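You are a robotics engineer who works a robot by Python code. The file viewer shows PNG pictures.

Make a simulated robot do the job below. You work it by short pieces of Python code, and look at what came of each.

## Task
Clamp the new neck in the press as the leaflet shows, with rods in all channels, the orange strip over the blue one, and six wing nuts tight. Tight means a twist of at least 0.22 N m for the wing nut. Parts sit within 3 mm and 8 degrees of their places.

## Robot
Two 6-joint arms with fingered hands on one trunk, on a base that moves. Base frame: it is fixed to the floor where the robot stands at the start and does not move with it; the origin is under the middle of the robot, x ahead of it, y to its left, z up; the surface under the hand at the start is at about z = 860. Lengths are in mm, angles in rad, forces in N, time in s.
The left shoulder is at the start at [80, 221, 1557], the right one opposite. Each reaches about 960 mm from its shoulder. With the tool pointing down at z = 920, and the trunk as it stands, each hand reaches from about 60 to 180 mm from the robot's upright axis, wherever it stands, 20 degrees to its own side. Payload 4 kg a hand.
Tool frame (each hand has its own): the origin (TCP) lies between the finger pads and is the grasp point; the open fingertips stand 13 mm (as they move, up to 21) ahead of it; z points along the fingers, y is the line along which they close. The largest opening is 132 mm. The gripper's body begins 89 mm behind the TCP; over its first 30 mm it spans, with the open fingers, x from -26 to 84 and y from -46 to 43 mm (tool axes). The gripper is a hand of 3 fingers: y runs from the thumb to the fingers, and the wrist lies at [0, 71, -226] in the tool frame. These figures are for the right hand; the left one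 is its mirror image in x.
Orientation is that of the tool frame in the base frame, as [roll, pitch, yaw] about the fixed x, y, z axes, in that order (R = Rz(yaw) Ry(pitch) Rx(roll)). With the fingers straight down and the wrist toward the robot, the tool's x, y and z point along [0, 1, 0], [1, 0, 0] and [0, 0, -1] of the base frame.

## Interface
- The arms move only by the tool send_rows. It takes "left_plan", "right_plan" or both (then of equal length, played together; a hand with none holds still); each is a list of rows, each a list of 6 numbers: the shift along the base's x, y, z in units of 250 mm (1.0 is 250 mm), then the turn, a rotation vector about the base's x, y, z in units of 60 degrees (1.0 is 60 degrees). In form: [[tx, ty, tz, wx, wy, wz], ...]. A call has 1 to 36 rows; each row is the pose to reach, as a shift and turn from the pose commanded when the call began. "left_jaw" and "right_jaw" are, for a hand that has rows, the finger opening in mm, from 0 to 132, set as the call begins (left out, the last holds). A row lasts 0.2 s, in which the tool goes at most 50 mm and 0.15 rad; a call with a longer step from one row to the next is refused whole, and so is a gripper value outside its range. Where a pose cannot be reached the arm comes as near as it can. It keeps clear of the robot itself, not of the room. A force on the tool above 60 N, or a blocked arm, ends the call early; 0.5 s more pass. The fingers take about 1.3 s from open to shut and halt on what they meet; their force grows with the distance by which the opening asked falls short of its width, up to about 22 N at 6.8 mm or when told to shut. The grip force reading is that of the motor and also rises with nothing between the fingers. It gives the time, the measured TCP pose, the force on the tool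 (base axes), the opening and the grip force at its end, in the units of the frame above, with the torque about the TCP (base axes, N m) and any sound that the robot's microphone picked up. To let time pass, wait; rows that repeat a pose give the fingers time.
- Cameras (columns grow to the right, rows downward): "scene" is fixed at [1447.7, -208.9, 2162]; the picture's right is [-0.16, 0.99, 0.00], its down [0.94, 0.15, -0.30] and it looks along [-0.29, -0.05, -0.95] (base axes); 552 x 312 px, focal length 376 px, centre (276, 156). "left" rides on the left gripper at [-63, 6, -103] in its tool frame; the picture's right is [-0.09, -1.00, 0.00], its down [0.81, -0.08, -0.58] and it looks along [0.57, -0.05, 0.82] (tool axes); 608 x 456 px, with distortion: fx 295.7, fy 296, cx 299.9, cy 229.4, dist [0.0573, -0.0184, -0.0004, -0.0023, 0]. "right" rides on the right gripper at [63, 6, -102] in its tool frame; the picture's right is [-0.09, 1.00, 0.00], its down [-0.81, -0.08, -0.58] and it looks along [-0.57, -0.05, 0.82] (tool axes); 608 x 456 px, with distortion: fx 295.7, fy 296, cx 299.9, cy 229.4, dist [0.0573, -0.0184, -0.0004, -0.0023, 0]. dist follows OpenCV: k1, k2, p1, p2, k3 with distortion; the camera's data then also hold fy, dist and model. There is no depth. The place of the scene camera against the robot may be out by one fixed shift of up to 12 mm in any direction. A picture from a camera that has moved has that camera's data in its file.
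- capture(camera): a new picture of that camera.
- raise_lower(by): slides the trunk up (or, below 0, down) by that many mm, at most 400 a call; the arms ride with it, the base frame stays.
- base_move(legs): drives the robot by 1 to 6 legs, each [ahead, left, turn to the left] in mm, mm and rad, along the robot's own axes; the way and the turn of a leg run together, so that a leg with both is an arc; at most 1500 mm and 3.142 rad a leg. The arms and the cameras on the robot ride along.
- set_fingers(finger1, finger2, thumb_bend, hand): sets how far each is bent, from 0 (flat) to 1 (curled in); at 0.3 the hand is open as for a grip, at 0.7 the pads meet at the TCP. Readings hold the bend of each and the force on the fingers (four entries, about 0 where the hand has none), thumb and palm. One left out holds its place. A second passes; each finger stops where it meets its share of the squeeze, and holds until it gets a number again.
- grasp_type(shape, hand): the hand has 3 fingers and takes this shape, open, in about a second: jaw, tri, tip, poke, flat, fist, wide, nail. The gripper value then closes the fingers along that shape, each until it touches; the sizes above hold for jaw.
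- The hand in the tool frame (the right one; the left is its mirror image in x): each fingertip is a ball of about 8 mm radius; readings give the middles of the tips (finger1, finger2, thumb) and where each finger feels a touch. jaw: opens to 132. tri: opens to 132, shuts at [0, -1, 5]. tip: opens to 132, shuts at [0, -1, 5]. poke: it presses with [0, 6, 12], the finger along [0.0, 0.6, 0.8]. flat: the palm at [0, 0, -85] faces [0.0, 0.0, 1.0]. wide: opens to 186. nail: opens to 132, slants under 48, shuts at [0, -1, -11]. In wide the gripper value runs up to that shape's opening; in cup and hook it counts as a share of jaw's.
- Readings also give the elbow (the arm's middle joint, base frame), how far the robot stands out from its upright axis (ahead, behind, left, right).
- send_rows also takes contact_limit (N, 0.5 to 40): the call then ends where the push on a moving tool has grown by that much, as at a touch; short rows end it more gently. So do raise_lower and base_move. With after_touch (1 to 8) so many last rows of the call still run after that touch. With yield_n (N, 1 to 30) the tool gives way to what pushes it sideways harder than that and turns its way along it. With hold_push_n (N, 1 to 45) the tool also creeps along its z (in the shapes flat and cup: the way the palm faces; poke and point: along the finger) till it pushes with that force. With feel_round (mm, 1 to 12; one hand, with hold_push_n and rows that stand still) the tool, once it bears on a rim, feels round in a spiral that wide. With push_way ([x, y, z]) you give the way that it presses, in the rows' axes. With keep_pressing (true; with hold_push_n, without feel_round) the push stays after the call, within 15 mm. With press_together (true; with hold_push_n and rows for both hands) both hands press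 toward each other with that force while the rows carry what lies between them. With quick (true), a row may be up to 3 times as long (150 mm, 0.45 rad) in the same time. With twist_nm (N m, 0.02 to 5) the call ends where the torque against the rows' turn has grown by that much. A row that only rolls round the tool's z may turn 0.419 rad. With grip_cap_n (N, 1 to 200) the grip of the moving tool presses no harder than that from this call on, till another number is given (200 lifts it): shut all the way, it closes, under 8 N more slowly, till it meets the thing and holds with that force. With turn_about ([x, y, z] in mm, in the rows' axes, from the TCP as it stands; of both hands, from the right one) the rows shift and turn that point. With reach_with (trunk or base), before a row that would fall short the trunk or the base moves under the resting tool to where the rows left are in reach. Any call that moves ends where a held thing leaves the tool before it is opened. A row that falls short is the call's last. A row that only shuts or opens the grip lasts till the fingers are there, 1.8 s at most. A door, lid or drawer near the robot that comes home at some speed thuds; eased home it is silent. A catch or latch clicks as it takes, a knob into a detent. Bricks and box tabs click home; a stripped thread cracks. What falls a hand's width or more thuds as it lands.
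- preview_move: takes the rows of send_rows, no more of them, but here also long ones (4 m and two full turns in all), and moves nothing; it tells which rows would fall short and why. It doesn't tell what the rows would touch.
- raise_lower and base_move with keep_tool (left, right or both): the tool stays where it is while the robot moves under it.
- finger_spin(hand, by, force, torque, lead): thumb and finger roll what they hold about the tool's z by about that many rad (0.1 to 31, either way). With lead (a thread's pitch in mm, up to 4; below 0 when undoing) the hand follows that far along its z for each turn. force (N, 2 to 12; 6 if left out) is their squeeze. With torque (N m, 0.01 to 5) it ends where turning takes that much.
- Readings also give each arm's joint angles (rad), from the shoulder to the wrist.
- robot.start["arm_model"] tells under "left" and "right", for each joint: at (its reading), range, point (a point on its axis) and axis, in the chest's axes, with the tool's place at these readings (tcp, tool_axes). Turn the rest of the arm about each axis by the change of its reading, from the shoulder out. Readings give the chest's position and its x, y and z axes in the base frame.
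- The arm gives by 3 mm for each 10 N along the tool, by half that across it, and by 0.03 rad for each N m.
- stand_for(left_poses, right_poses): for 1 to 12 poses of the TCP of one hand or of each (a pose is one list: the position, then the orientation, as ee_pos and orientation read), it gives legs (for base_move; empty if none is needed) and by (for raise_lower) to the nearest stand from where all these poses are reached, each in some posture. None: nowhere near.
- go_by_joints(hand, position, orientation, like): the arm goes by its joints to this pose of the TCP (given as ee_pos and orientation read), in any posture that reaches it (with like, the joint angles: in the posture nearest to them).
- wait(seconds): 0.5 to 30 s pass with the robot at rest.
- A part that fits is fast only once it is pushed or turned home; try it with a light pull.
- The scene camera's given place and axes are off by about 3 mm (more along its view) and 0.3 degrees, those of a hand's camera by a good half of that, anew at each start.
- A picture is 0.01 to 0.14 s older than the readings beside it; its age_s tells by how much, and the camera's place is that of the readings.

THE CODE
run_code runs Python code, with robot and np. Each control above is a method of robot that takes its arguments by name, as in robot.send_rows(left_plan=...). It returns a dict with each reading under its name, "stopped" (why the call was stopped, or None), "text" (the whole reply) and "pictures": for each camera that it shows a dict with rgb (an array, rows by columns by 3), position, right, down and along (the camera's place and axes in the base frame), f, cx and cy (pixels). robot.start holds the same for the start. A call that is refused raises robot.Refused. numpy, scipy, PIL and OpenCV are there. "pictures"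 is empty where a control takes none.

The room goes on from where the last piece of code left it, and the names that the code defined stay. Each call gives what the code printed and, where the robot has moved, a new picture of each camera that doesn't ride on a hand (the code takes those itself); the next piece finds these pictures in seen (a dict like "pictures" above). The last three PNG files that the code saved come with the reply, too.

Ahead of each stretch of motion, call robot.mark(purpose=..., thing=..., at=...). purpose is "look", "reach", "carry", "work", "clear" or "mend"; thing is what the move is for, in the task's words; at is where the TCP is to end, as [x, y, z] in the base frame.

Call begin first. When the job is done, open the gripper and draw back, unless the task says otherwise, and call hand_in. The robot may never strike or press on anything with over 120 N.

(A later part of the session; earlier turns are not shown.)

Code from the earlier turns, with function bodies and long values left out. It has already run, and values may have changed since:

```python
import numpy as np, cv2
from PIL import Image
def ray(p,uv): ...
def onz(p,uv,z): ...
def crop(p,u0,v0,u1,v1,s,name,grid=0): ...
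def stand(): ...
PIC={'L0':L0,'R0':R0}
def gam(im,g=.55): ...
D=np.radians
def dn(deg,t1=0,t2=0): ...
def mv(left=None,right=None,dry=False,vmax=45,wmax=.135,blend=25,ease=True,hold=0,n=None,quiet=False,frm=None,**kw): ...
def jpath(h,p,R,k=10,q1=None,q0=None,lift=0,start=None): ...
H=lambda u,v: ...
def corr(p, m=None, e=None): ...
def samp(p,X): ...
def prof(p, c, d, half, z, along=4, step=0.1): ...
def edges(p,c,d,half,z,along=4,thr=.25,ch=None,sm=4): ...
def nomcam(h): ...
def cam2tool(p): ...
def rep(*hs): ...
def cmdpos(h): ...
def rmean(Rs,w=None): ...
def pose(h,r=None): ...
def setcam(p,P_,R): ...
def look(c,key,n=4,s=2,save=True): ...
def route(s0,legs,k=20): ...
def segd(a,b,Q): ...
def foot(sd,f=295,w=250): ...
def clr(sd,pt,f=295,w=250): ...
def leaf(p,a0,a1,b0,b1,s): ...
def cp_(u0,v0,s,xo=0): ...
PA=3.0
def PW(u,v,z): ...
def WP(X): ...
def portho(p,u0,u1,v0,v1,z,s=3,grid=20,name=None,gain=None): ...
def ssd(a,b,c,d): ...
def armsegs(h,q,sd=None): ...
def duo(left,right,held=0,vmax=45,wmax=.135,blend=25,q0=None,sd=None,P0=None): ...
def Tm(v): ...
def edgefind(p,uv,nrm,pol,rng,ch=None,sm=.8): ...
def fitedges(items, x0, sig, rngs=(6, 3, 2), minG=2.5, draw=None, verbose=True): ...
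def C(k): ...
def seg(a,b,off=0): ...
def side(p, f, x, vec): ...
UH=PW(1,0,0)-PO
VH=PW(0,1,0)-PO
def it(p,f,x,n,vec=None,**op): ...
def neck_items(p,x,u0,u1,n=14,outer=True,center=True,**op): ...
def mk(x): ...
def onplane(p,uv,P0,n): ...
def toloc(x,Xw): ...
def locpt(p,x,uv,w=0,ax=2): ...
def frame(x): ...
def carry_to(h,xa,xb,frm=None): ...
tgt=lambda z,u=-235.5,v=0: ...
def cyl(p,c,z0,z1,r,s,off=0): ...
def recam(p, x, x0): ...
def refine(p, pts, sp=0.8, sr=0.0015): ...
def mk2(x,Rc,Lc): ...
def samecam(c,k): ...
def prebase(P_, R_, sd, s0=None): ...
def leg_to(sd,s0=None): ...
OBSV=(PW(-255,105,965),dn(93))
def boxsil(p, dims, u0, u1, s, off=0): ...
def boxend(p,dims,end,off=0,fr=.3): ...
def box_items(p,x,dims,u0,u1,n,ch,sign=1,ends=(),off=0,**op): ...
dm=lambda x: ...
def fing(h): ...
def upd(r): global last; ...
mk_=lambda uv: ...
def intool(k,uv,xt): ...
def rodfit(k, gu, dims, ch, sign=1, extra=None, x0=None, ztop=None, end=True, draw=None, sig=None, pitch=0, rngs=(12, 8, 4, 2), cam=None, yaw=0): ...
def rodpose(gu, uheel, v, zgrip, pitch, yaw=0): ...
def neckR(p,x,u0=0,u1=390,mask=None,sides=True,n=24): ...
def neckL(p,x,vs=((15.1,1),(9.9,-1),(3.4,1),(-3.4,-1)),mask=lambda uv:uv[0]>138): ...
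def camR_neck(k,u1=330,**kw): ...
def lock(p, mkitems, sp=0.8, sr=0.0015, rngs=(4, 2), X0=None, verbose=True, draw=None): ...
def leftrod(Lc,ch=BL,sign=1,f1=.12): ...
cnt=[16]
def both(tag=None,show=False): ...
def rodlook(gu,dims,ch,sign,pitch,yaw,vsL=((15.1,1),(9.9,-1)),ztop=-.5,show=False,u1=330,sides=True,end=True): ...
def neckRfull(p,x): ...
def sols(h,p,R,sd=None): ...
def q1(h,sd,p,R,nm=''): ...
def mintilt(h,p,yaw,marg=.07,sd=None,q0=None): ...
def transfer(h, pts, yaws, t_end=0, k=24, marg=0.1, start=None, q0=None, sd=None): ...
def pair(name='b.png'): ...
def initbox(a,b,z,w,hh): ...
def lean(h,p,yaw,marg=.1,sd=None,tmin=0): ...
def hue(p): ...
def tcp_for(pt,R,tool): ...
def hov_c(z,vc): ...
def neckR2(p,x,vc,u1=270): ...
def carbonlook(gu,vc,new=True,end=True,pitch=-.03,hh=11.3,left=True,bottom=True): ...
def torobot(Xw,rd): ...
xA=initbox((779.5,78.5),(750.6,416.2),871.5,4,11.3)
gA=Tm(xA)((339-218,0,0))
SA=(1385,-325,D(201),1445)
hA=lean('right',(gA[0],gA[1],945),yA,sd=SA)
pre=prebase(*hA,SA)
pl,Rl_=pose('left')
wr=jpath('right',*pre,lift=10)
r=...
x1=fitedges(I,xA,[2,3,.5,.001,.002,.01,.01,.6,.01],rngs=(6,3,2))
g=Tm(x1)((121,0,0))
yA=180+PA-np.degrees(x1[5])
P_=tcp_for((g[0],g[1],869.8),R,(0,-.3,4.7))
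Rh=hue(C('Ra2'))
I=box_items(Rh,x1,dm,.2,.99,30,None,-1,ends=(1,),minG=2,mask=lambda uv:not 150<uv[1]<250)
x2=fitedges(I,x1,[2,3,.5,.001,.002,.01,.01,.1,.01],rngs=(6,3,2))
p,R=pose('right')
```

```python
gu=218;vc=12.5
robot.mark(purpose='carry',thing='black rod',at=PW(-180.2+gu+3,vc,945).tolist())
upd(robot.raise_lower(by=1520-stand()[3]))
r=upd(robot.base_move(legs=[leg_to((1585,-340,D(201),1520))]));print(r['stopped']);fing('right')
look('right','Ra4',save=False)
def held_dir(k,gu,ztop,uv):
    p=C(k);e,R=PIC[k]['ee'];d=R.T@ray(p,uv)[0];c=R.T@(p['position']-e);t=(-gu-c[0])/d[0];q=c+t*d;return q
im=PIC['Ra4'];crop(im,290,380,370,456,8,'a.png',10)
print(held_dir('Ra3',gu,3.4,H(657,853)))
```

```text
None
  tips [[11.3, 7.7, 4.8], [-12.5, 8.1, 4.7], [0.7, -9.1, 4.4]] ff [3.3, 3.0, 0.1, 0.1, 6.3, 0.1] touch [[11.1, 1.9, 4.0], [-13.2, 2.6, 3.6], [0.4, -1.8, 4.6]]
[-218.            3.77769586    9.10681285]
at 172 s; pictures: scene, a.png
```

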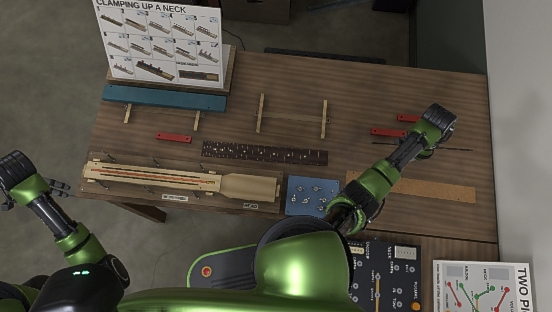

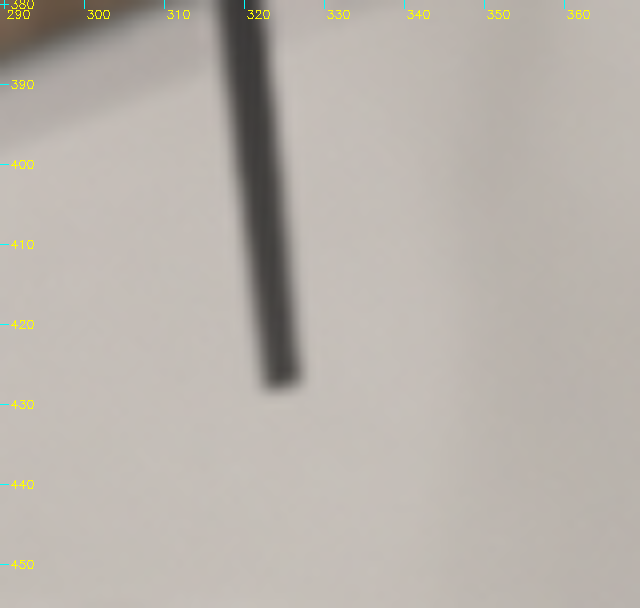

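```python
wr=transfer('right',[(985,-60,1030),(1050,-380,1045),PW(-180.2+gu+3,vc,1040)],[225,295,363])+[(PW(-180.2+gu+3,vc,942),dn(3,-3))]
duo([OBSV],wr,held=220)
mv(right=wr,left=[OBSV],blend=14,vmax=44,wmax=.135);fing('right')
kr,kl=both(show=True)
x,xf,Rl,Ll=carbonlook(gu,vc,new=False,pitch=.026)
```

```text
lean [19. 30. 34. 38. 42. 46. 48. 50. 52. 54. 56. 58. 58. 58. 58. 58. 58. 58. 58. 37. 20.  8.  3.  1.  0.]
  arms clearance (50, 29, 'hand', 'held')
  plan left n 33 minmarg 0.35 maxdq 0.01 elbowz 1143 err 0.0 q end [ 0.4   0.01  1.81 -0.52 -1.35 -2.29] elbow [1561. -601. 1143.]
  plan right n 33 minmarg 0.05 maxdq 0.16 elbowz 1146 err 0.0 q end [-0.86  0.27  1.42 -0.59 -1.44 -1.96] elbow [1386. -290. 1167.]
  >> ["left joints allow a turn about the tool's z of: [0.524, -1.047]", "right joints allow a turn about the tool's z of: [1.047, -0.873]"]
t 180.1 stopped None | stand [1585.6   -340.6     -2.776 1518.9  ]
  left [1317.1 -907.4  965.8] rd- [-0.1 -0.2  0.7] yaw 92.85 z [0.003 0.   ] F [0.3, -0.1, -0.4] T [0.01, -0.01, -0.03] w 131.9 g 0.1 q [ 0.39  0.    1.82 -0.53 -1.35 -2.29]
  right [1208.7 -616.7  942. ] rd- [-0.7 -0.4  0. ] yaw 3.11 z [0.052 0.005] F [-0.6, -0.9, -0.6] T [0.03, -0.01, 0.0] w 0.7 g 7.7 q [-0.86  0.27  1.43 -0.6  -1.44 -1.97]
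  tips [[11.3, 7.7, 4.8], [-12.5, 8.1, 4.7], [0.7, -9.1, 4.4]] ff [3.6, 3.5, 0.0, 0.1, 7.0, 0.1] touch [[11.3, 2.3, 5.2], [-12.4, 2.2, 4.0], [-0.2, -2.9, 4.8]]
  fit [ 41.6338  10.9195 938.0732   0.0001   0.0441  -0.001    4.1996] | res [(0, 29, 0.1), (1, 11, 0.3), (2, 2, -1.4), (3, 8, 0.4), (4, 7, -2.4), (5, 3, 0.2)]
  heel [-176.2   11.1  928.5] grip [ 41.6  10.9 938.1] head [162.5  10.8 943.4] pitch 0.0441 yaw -0.0010
at 180 s; pictures: scene, R30.png, L30.png
```

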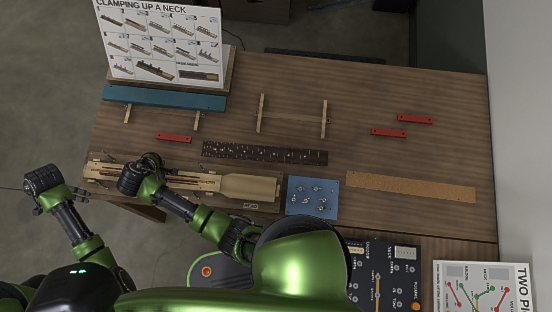

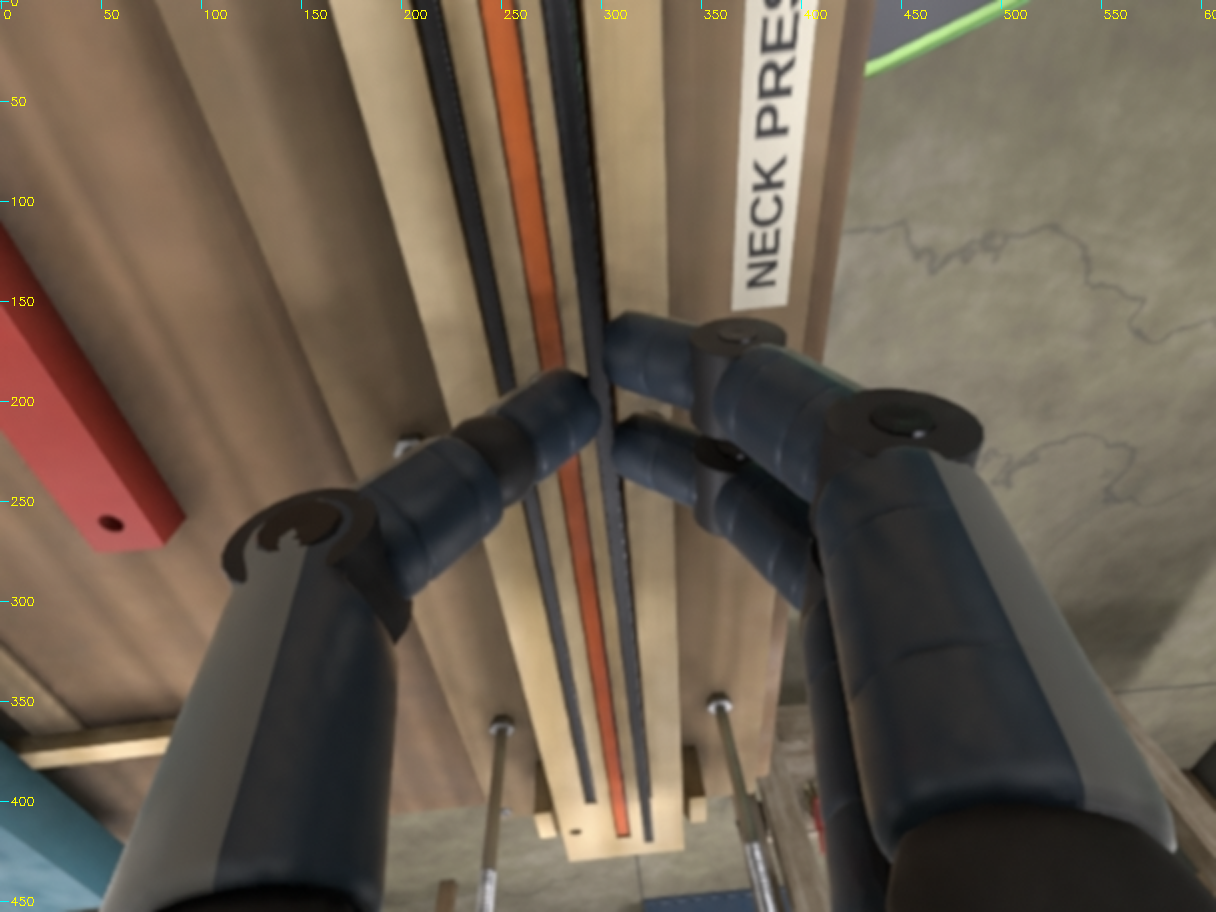

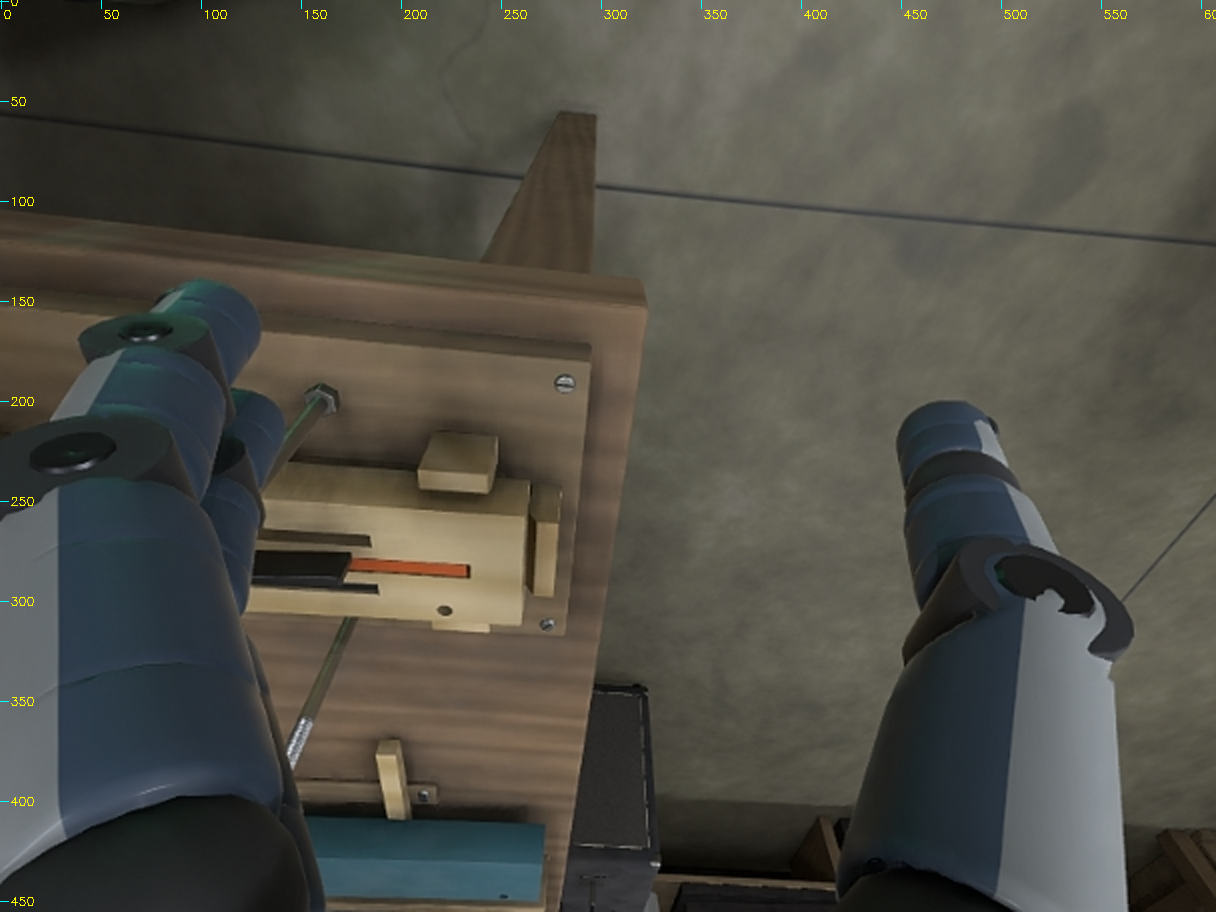

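```python
look('right','R30',n=16,save=False)
Rl=lock(C('R30'),lambda p,x:neckR2(p,x,vc))
for u in(100,80,60,-40,-80,-120,-150,-170):
    z=938.1+(u-41.6)*.044
    print(u,edges(hue(Rl),PW(u,vc,0)[:2],VH[:2],7,z,sm=3,along=2),edges(Rl,PW(u,vc,0)[:2],VH[:2],7,z,sm=3,thr=.06,along=2))
a=gam(crop(PIC['R30'],235,0,315,90,10,None,10),.5);b=gam(crop(PIC['R30'],275,345,355,435,10,None,10),.5)
Image.fromarray(np.hstack([a,b])).save('b.png');print(WP(Rl['position']))
```

```text
fit [ 0.42    0.0194  0.4402 -0.     -0.0001 -0.0009] | res [(0, 15, -0.0), (1, 16, 0.0), (2, 15, 0.1), (3, 15, -0.1), (4, 16, 0.2), (5, 16, -0.5)]
100 [(-3.8, -47), (0.4, 108), (1.3, -43)] [(-4.3, -88), (-2.7, -10), (0.3, -31), (1.4, 105)]
80 [(-3.6, -34), (0.4, 79), (1.3, -39)] [(-4.1, -73), (0.3, -13), (1.4, 92)]
60 [(-3.5, -36), (1.2, -11)] [(-6.6, 3), (-4.1, -53), (-2.9, 4), (-0.2, -18), (1.3, 15), (4.9, 7)]
-40 [(-2.9, -29), (0.7, 34)] [(-3.7, -39), (-2.2, 4), (0.3, -9), (1.7, 68)]
-80 [(-2.5, -24), (0.7, 24)] [(-6.6, 6), (-3.4, -37), (-1.7, 3), (1.8, 50)]
-120 [(-2.2, -17), (0.9, 21)] [(-6.7, 7), (-3.1, -37), (2.0, 44)]
-150 [(-1.7, -13), (0.2, 11)] [(-6.7, 8), (-2.8, -69), (1.0, 62)]
-170 [(-1.6, -8), (0.2, 7)] [(-6.6, 4), (-2.6, -58), (1.1, 55)]
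[ 103.73866199   10.60663464 1044.79954902]
at 180 s; pictures: b.png
```

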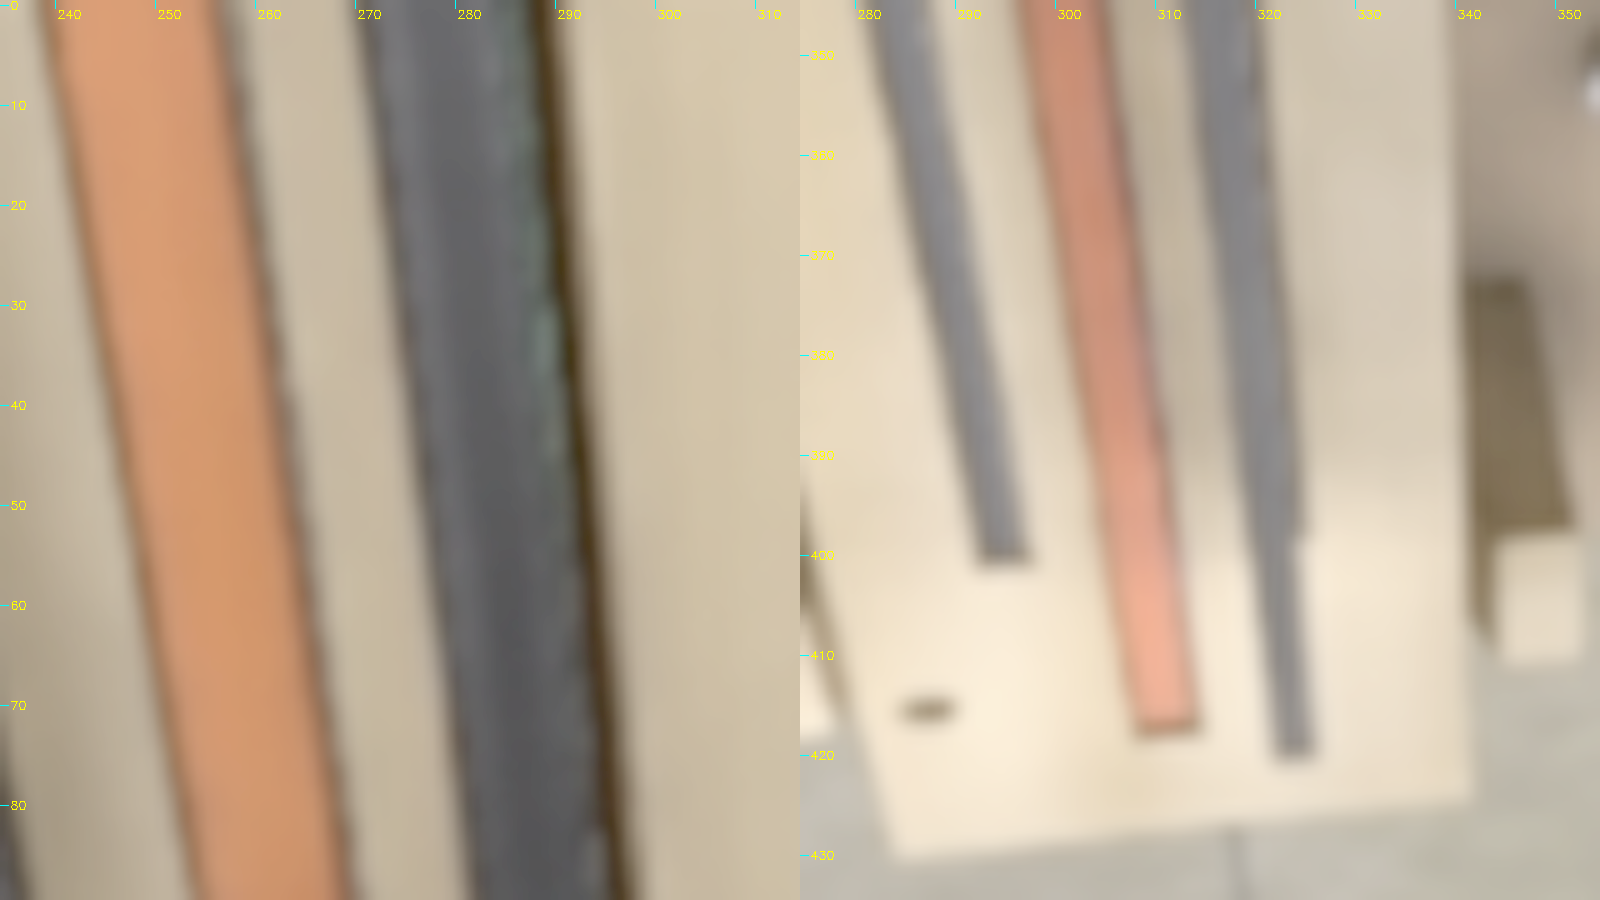

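```python
def crossv(Rl,vc,zf,us,half=6):
    out=[]
    for u in us:
        e=edges(Rl,PW(u,vc,0)[:2],VH[:2],half,zf(u),sm=3,thr=.08,along=2);eh=edges(hue(Rl),PW(u,vc,0)[:2],VH[:2],half,zf(u),sm=3,along=2)
        out.append((u,[a for a in e if abs(a[1])>15],[a[0] for a in eh]))
    for o in out:print('  ',o)
Ll=lock(C('L30'),lambda p,x:neckL(p,x,((15.1,1),(9.9,-1))),verbose=False)
print([WP(onplane(Ll,uv,PW(0,v_,0),VH)).round(1) for uv,v_ in[((170,276.2),13.7),((168,292),9.7),((175.5,279),9.7)]])
xf=np.r_[-176.3,11.8,927.2,0,.05,-.0046,339,4,11.3]
w=carry_to('right',xf,rodpose(gu,-178,vc+.25,933.5,.05,-.002))
robot.mark(purpose='carry',thing='black rod',at=w[0].tolist())
mv(right=[w],n=2)
kr,kl=both();Rl=lock(C(kr),lambda p,x:neckR2(p,x,vc),verbose=False)
crossv(Rl,vc,lambda u:933.5+(u-40)*.05,(100,75,-40,-100,-150,-170));pair()
```

```text
[array([-173. ,   13.7,  918.1]), array([-175. ,    9.7,  928.8]), array([-175.6,    9.7,  916.5])]
  plan right n 2 minmarg 0.58 maxdq 0.01 elbowz 1167 err 0.0 q end [-0.86  0.27  1.41 -0.6  -1.43 -1.96] elbow [1385. -292. 1168.]
  >> ["right joints allow a turn about the tool's z of: [1.047, -0.873]"]
t 180.8 stopped None | stand [1585.6   -340.8     -2.776 1518.9  ]
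  right [1210.6 -618.2  937.4] rd- [-0.4 -0.2 -0.3] yaw 3.06 z [0.052 0.005] F [0.0, 1.0, -0.8] T [0.05, -0.01, 0.01] w 0.7 g 7.5 q [-0.86  0.27  1.41 -0.6  -1.43 -1.96]
   (100, [(-2.7, -81), (2.0, 66)], [-2.2, 1.5])
   (75, [(-2.5, -65), (2.0, 72)], [-1.9, 1.3])
   (-40, [(-2.4, -26), (2.3, 41)], [-1.6, 1.7])
   (-100, [(-2.5, -35), (2.4, 33)], [-1.4, 1.9])
   (-150, [(-1.6, -39), (2.8, 54)], [-0.4, 1.9])
   (-170, [(-1.1, -63), (2.8, 55)], [-0.0, 2.0])
at 181 s; pictures: scene, b.png
```

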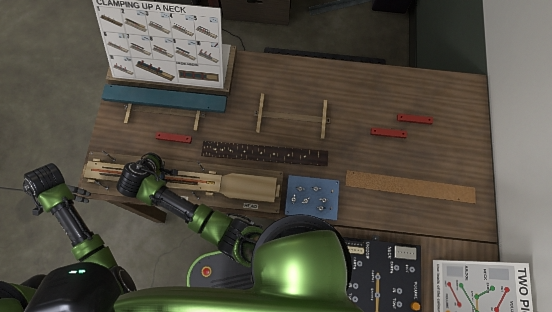

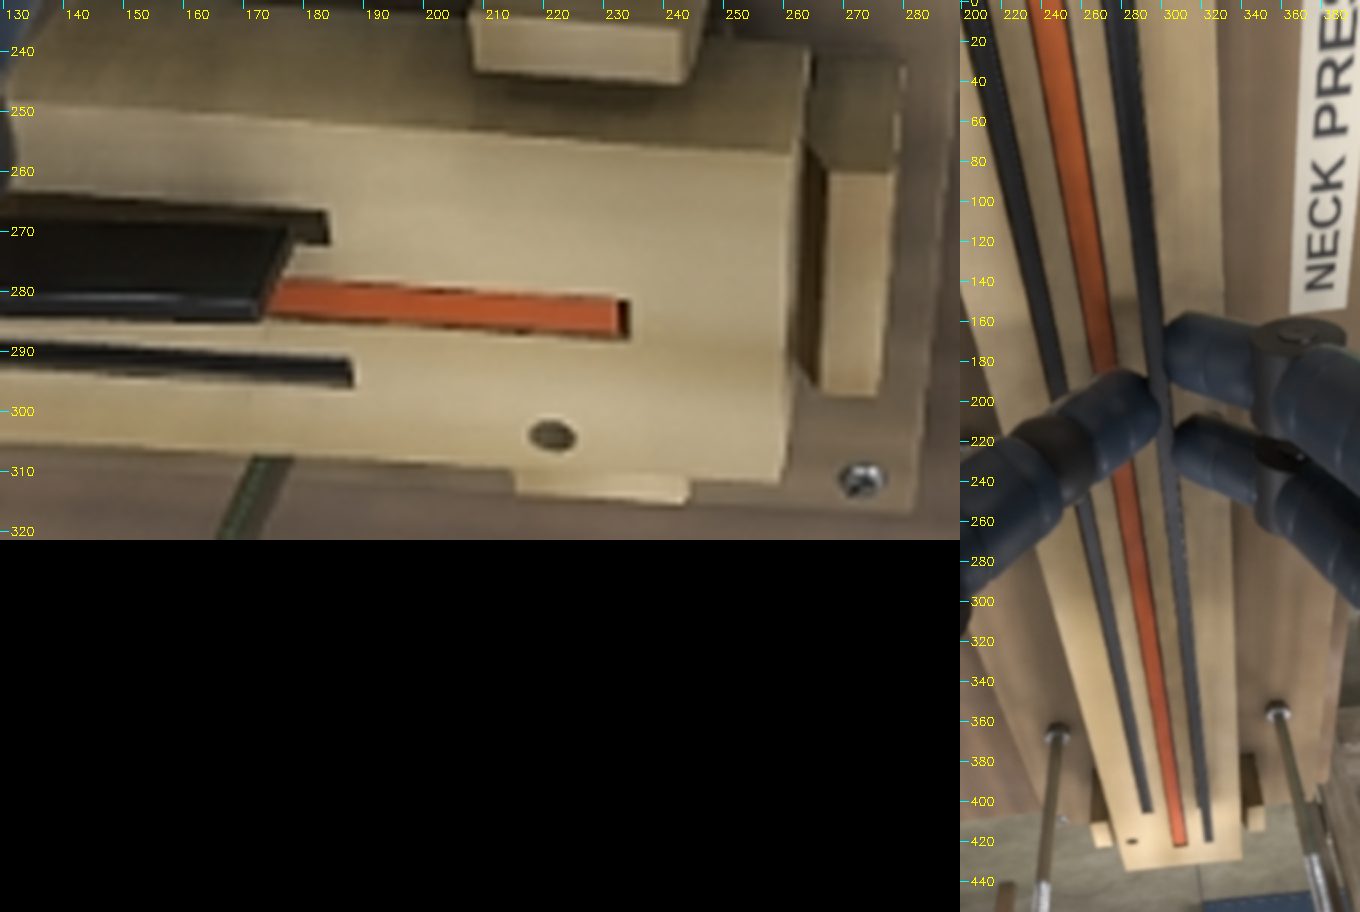

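```python
import inspect
rep('right','left')
print(cnt)
```

```text
t 180.8 stopped None | stand [1585.6   -340.8     -2.776 1518.9  ]
  right [1210.6 -618.2  937.4] rd- [-0.4 -0.2 -0.3] yaw 3.06 z [0.052 0.005] F [0.0, 1.0, -0.8] T [0.05, -0.01, 0.01] w 0.7 g 7.5 q [-0.86  0.27  1.41 -0.6  -1.43 -1.96]
  left [1317.  -907.3  964.9] rd- [-0.1  0.2 -0.1] yaw 92.87 z [0.003 0.   ] F [-0.6, 0.2, 0.0] T [-0.01, 0.01, 0.0] w 131.9 g 0.1 q [ 0.39  0.    1.82 -0.53 -1.35 -2.29]
[31]
at 181 s; pictures: none, as the robot has not moved
```

```python
k=both(show=True);print(k);pair()
print(WP(pose('right')[0]))
```

```text
('R32', 'L32')
[ 40.20678017  11.68016164 937.41675899]
at 181 s; pictures: R32.png, L32.png, b.png
```

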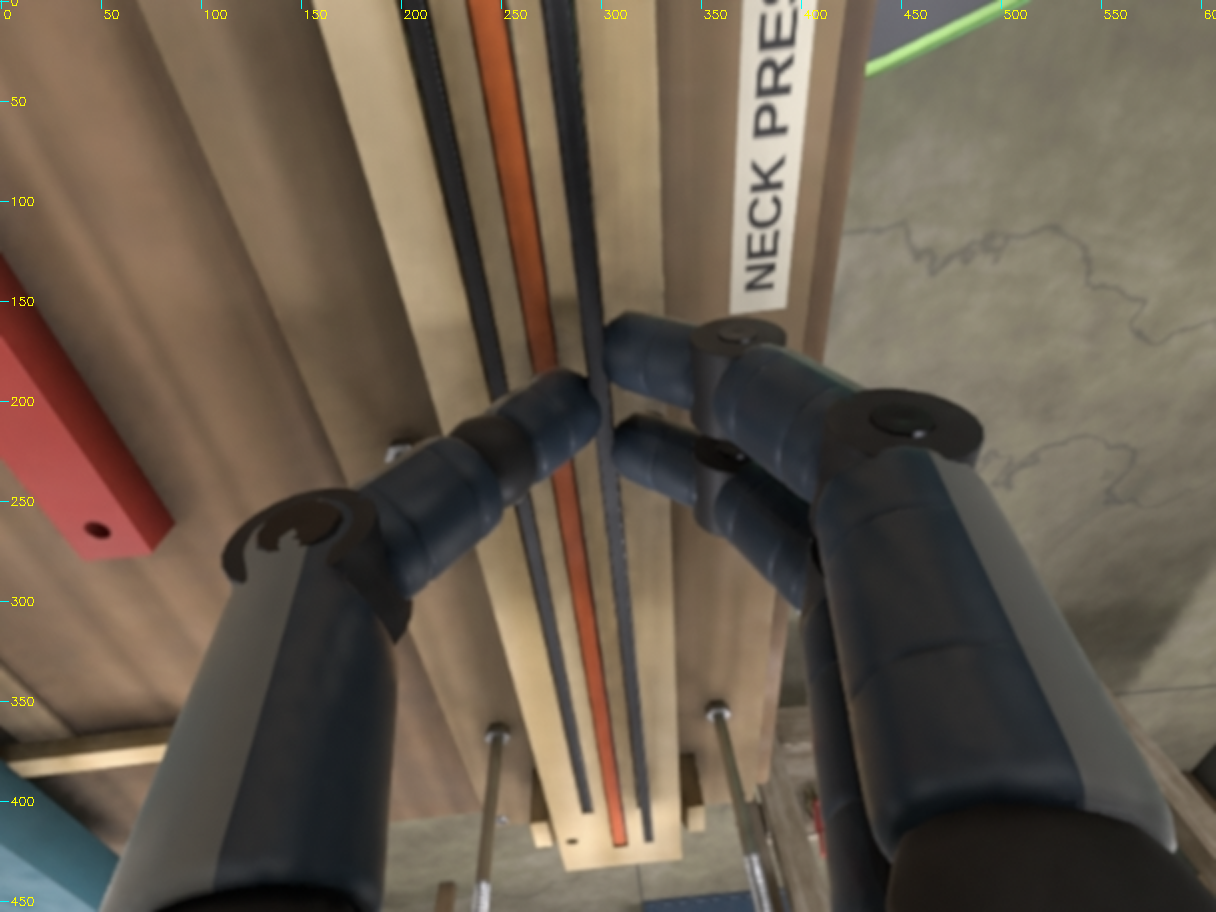

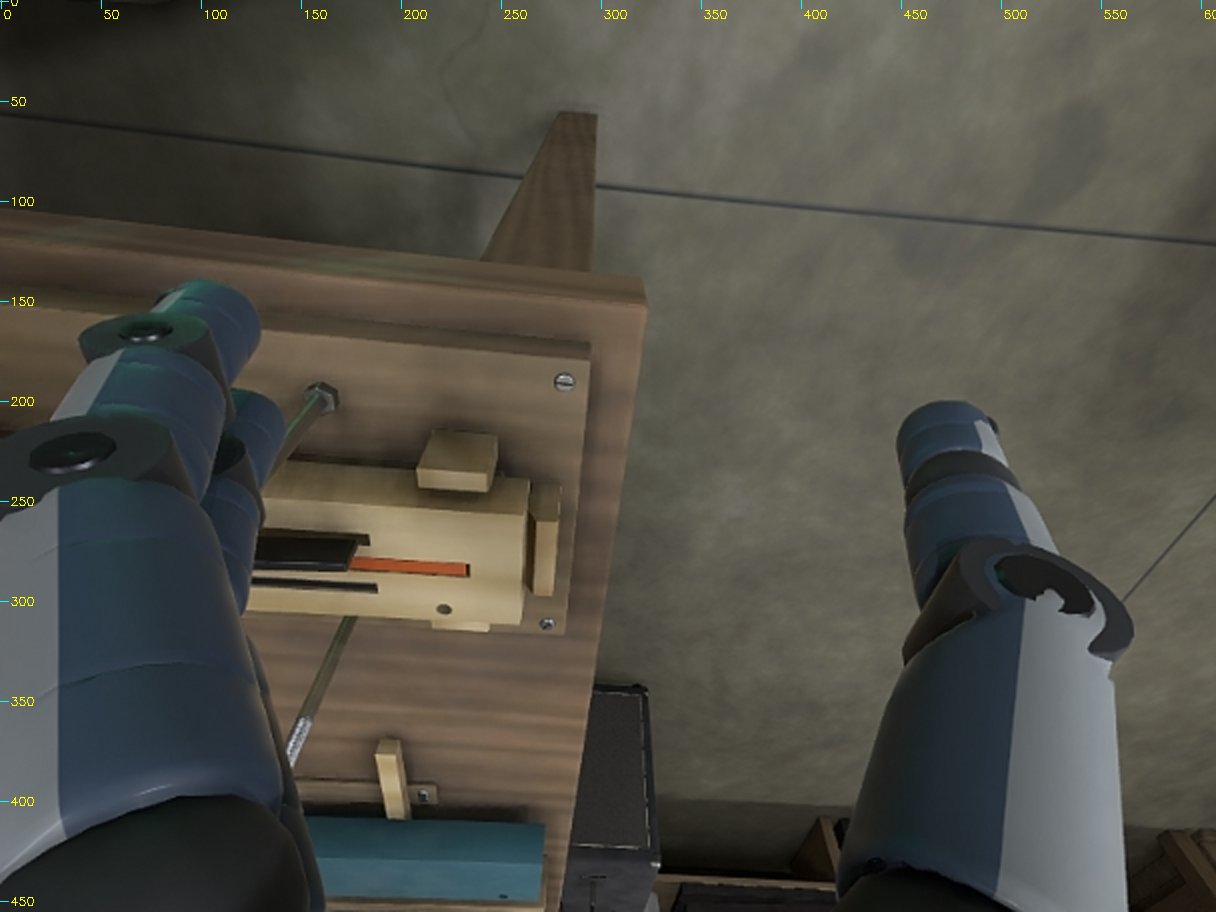

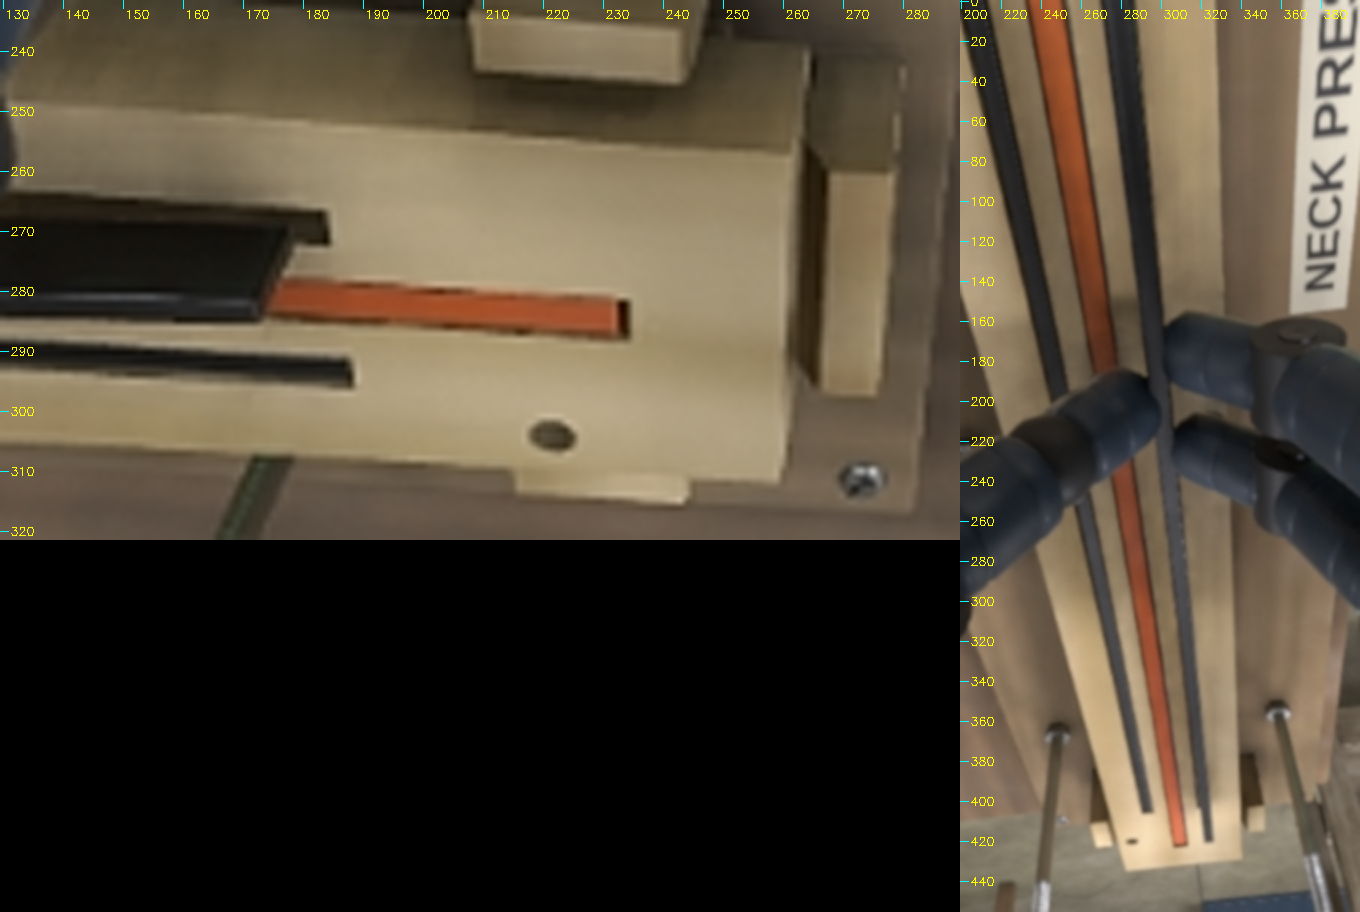

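```python
p,R=pose('right')
robot.mark(purpose='carry',thing='second black rod',at=list(p-3.3*UH+[0,0,-12]))
mv(right=[(p-0.7*VH,R),(p-0.7*VH+[0,0,-5.5],R)],n=4,blend=0.3,contact_limit=3)
k=both();pair();print(WP(pose('right')[0]))
```

```text
plan right n 4 minmarg 0.58 maxdq 0.01 elbowz 1168 err 0.0 q end [-0.86  0.27  1.39 -0.6  -1.41 -1.95] elbow [1385. -292. 1168.]
  >> ["right joints allow a turn about the tool's z of: [1.047, -0.873]"]
t 182.0 stopped None | stand [1585.6   -340.7     -2.776 1518.9  ]
  right [1210.6 -618.2  931.9] rd- [-0.7  0.7  0. ] yaw 3.09 z [0.051 0.005] F [0.4, 0.4, -0.3] T [-0.03, -0.01, 0.02] w 0.7 g 7.3 q [-0.86  0.27  1.4  -0.6  -1.41 -1.95]
[ 40.20413508  11.67276837 931.88109126]
at 182 s; pictures: scene, b.png
```

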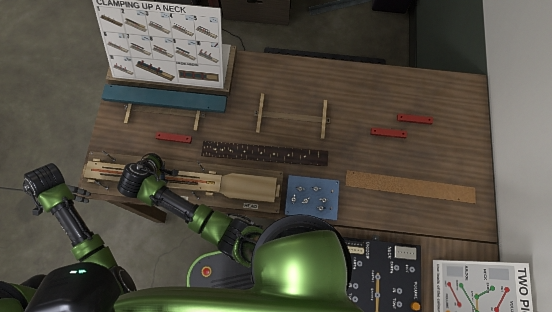

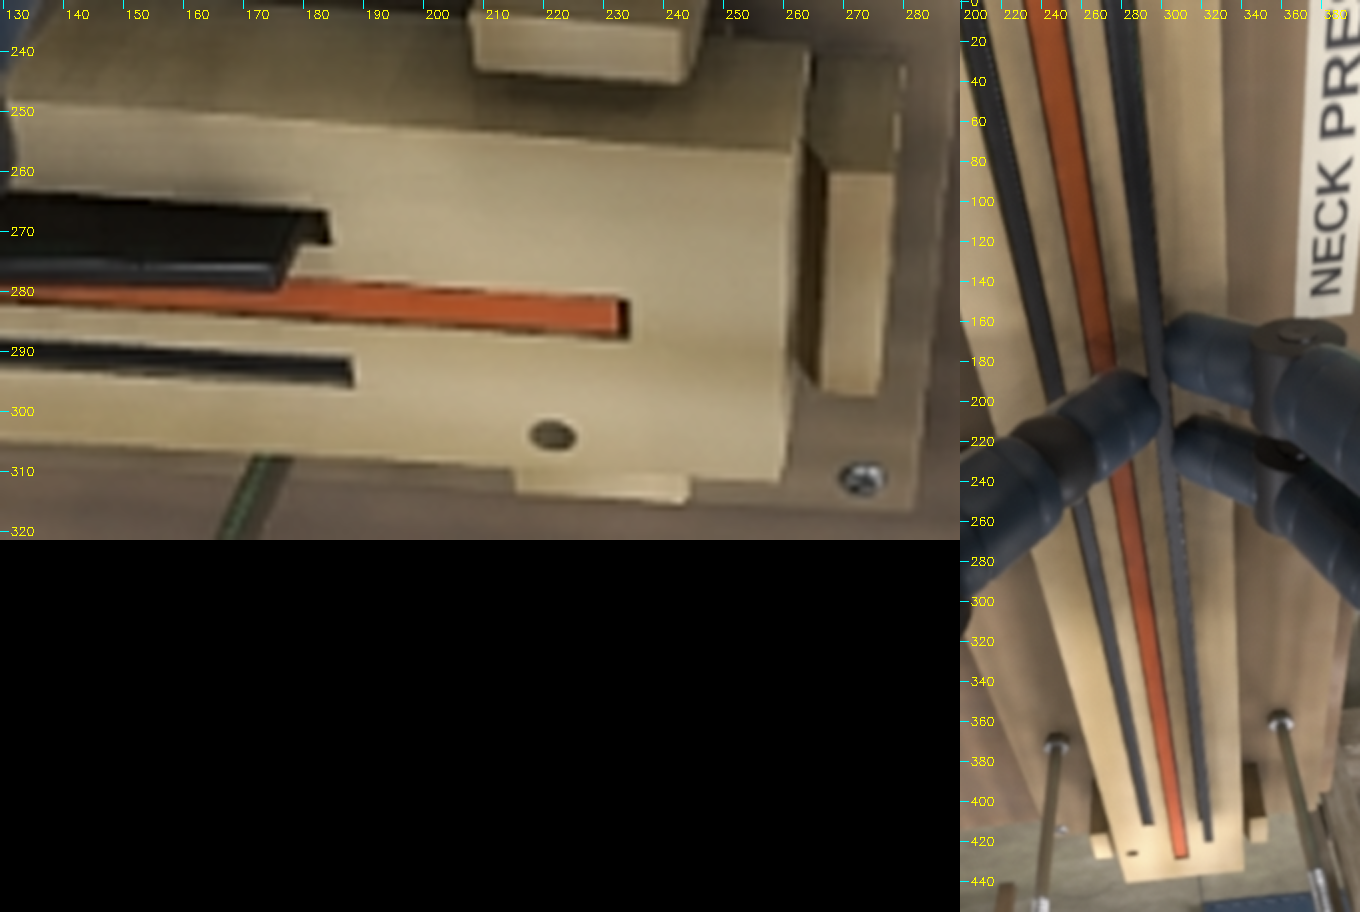

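```python
L=C('L33')
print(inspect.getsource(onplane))
for uv in[(176,279.5),(179.3,268)]:
    X=onplane(L,*uv,PW(0,10.8,0),VH) if True else None
    print(WP(X).round(1))
print(WP(onz(L,184.5,272,910)).round(1),WP(onz(L,184.2,266.5,910)).round(1))
crop(PIC['L33'],160,255,200,290,24,'b.png',5)
crossv(C('R33'),12.5,lambda u:922+ (u-40)*.05,[100,75,-40,-100,-150])
```

```text
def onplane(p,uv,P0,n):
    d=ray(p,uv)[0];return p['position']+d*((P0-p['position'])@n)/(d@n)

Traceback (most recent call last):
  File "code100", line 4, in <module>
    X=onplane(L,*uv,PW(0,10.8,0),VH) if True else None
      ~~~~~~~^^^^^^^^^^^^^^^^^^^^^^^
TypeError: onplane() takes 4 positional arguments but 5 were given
at 182 s; pictures: none, as the robot has not moved
```

```python
for uv in[(176,279.5),(179.3,268)]:
    X=onplane(L,uv,PW(0,10.8,0),VH)
    print(WP(X).round(1))
print(WP(onz(L,(184.5,272),910)).round(1),WP(onz(L,(184.2,266.5),910)).round(1))
crop(PIC['L33'],160,255,200,290,24,'b.png',5)
crossv(C('R33'),12.5,lambda u:922+ (u-40)*.05,[100,75,-40,-100,-150])
```

```text
[-177.4   10.8  917.8]
[-175.8   10.8  906.3]
[-180.7   10.8  910. ] [-181.1   16.1  910. ]
   (100, [(-3.1, -81), (2.1, 58)], [-2.5, 1.5])
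   (75, [(-2.8, -64), (2.0, 54)], [-2.3, 1.3])
   (-40, [(-2.7, -23), (2.6, 26)], [-1.9, 1.9])
   (-100, [(-2.8, -28), (2.3, 24)], [-1.5, 2.0])
   (-150, [(-3.0, -35), (2.6, 28)], [-1.6, 2.5])
at 182 s; pictures: b.png
```

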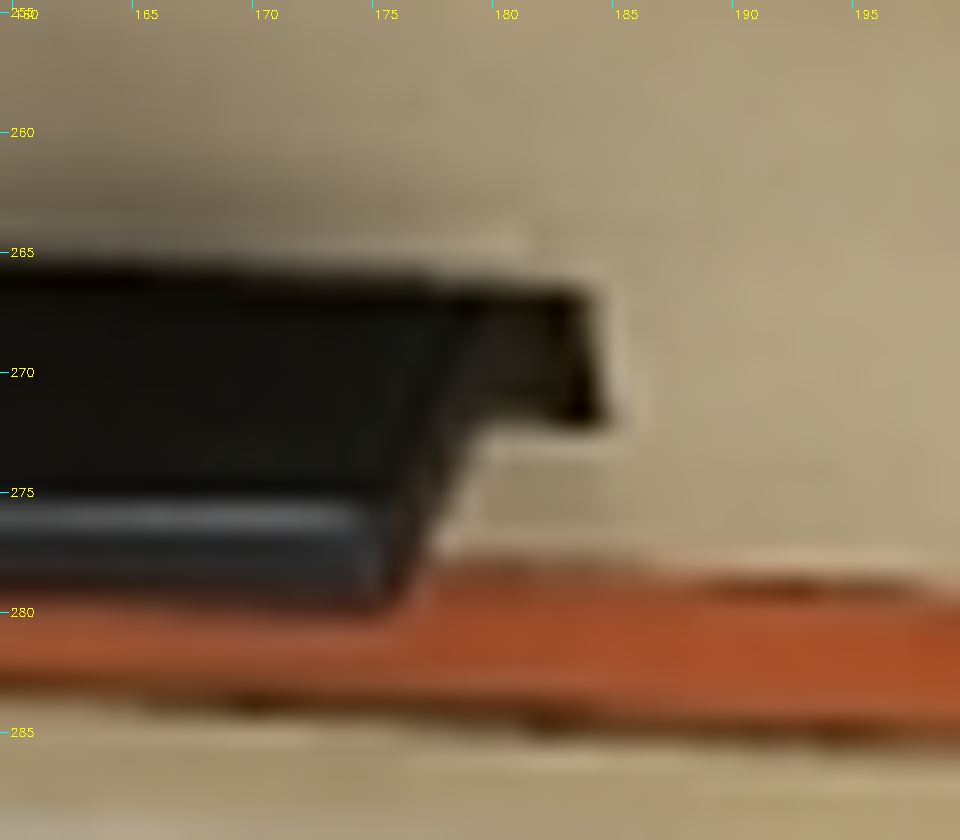

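```python
p,R=pose('right')
p1=p-3.2*UH+0.3*VH+[0,0,-2];p2=p1.copy();p2[2]=925.3
mv(right=[(p1,R),(p2,R)],n=5,blend=1,contact_limit=3)
k=both();pair();print(WP(pose('right')[0]))
L=C(k[1]);crop(PIC[k[1]],160,255,200,290,24,'a.png',5)
crossv(C(k[0]),12.5,lambda u:915+ (u-40)*.05,[100,75,-40,-100,-150])
```

```text
plan right n 5 minmarg 0.60 maxdq 0.01 elbowz 1168 err 0.0 q end [-0.86  0.28  1.36 -0.6  -1.39 -1.93] elbow [1385. -295. 1169.]
  >> ["right joints allow a turn about the tool's z of: [1.222, -0.873]"]
t 183.5 stopped None | stand [1585.6   -340.5     -2.776 1518.9  ]
  right [1211.7 -620.5  925.5] rd- [-0.4  0.5 -0. ] yaw 3.02 z [0.052 0.005] F [0.3, 0.7, 0.2] T [0.0, -0.01, 0.01] w 0.7 g 8.0 q [-0.86  0.28  1.36 -0.6  -1.4  -1.93]
[ 37.93451048  12.65616134 925.52082037]
   (100, [(-1.8, -24), (2.9, 47)], [-1.4, 2.4])
   (75, [(-1.6, -22), (2.8, 43)], [-1.6, 2.3])
   (-40, [(-2.7, -32), (-1.2, 18)], [-1.6, 2.8])
   (-100, [(-2.7, -39), (2.7, 30)], [-1.4, 2.7])
   (-150, [(-2.7, -42), (2.8, 25)], [-1.4, 2.8])
at 183 s; pictures: scene, b.png, a.png
```

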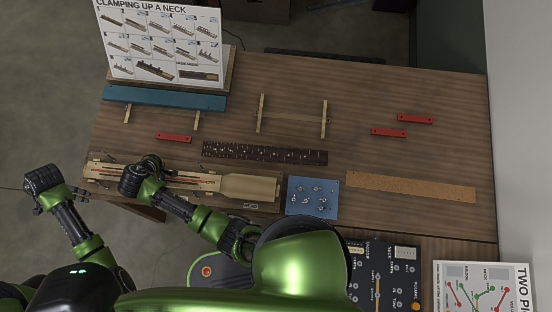

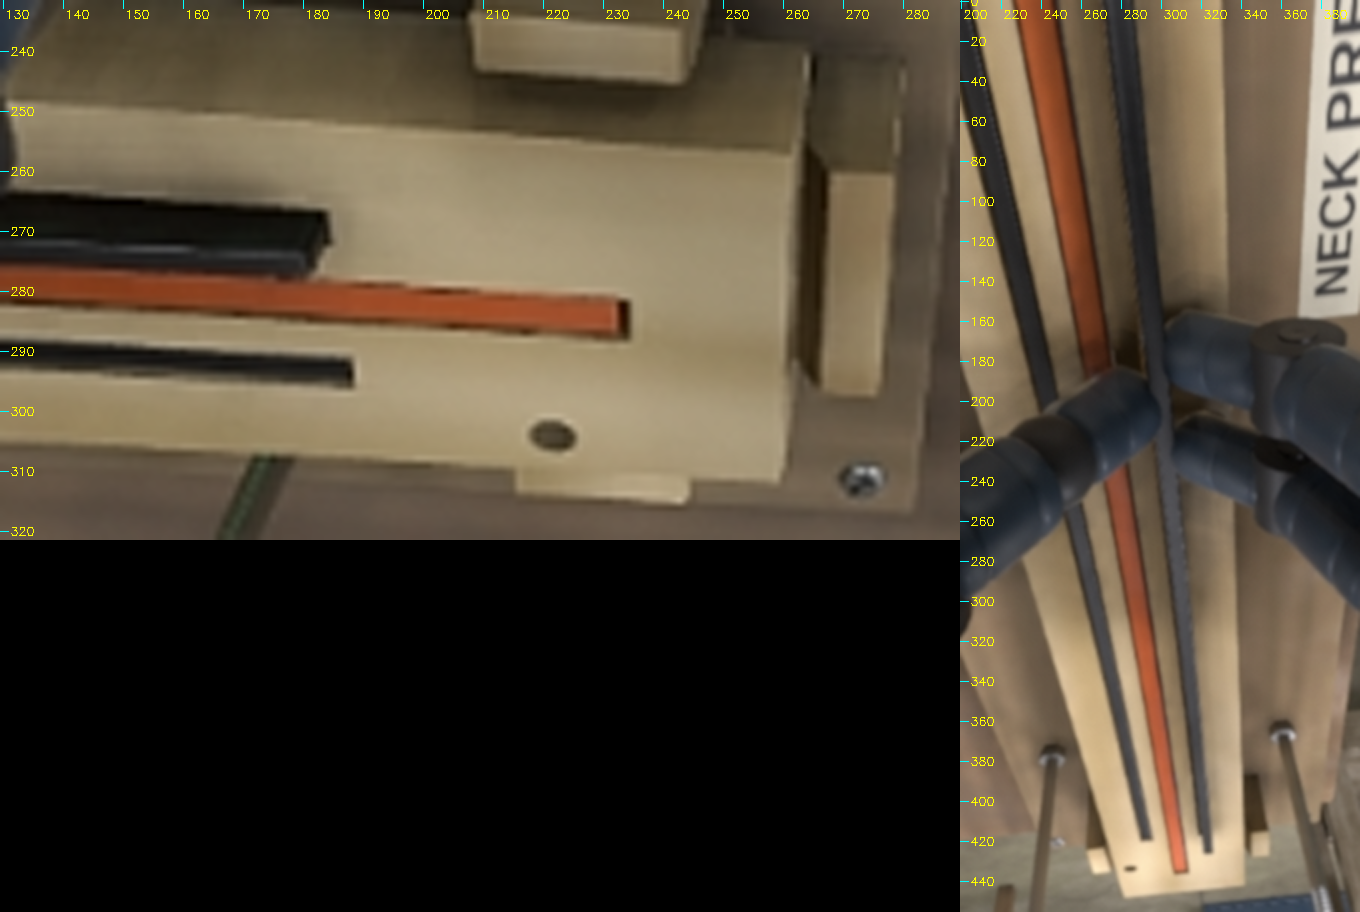

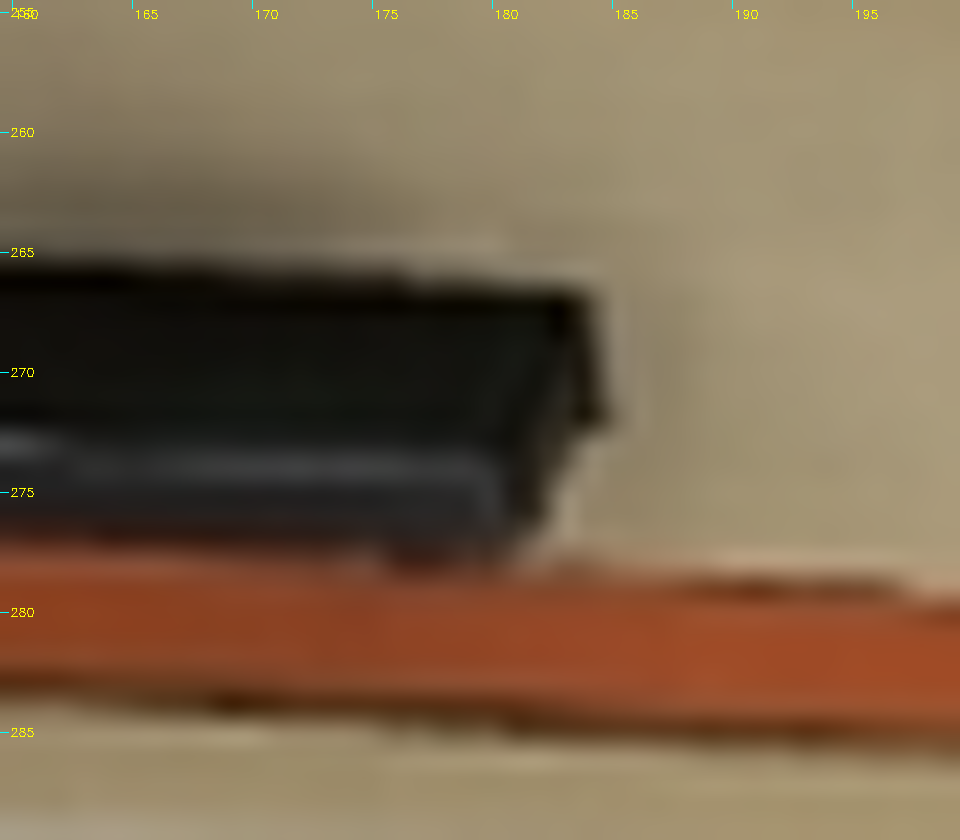

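```python
for uv in[(180.6,277.3)]:
    print(WP(onplane(L,uv,PW(0,11.2,0),VH)).round(1))
print(WP(onplane(L,(135,275),PW(0,11.2,0),VH)).round(1))
crossv(C(k[0]),12.5,lambda u:922+ (u-40)*.035,[115,100,85,75,-40,-100,-150])
print(fing('right'))
```

```text
[-180.2   11.2  916.4]
[-150.2   11.2  916.8]
   (115, [], [])
   (100, [(-1.7, -25), (2.7, 48)], [-1.3, 2.3])
   (85, [(-1.7, -26), (2.6, 52)], [-1.3, 2.2])
   (75, [(-1.5, -23), (2.7, 41)], [-1.5, 2.2])
   (-40, [(-2.4, -38), (-0.9, 17), (2.7, 22)], [-1.4, 2.5])
   (-100, [(-2.4, -42), (2.6, 33)], [-1.2, 2.1])
   (-150, [(-2.6, -45), (2.6, 29)], [-1.1, 2.4])
  tips [[11.3, 7.7, 4.8], [-12.5, 8.1, 4.7], [0.7, -9.1, 4.4]] ff [3.6, 3.3, 0.1, 0.0, 6.9, 0.1] touch [[11.2, 2.0, 5.3], [-12.3, 2.2, 3.6], [-0.2, -2.4, 4.4]]
None
at 183 s; pictures: none, as the robot has not moved
```

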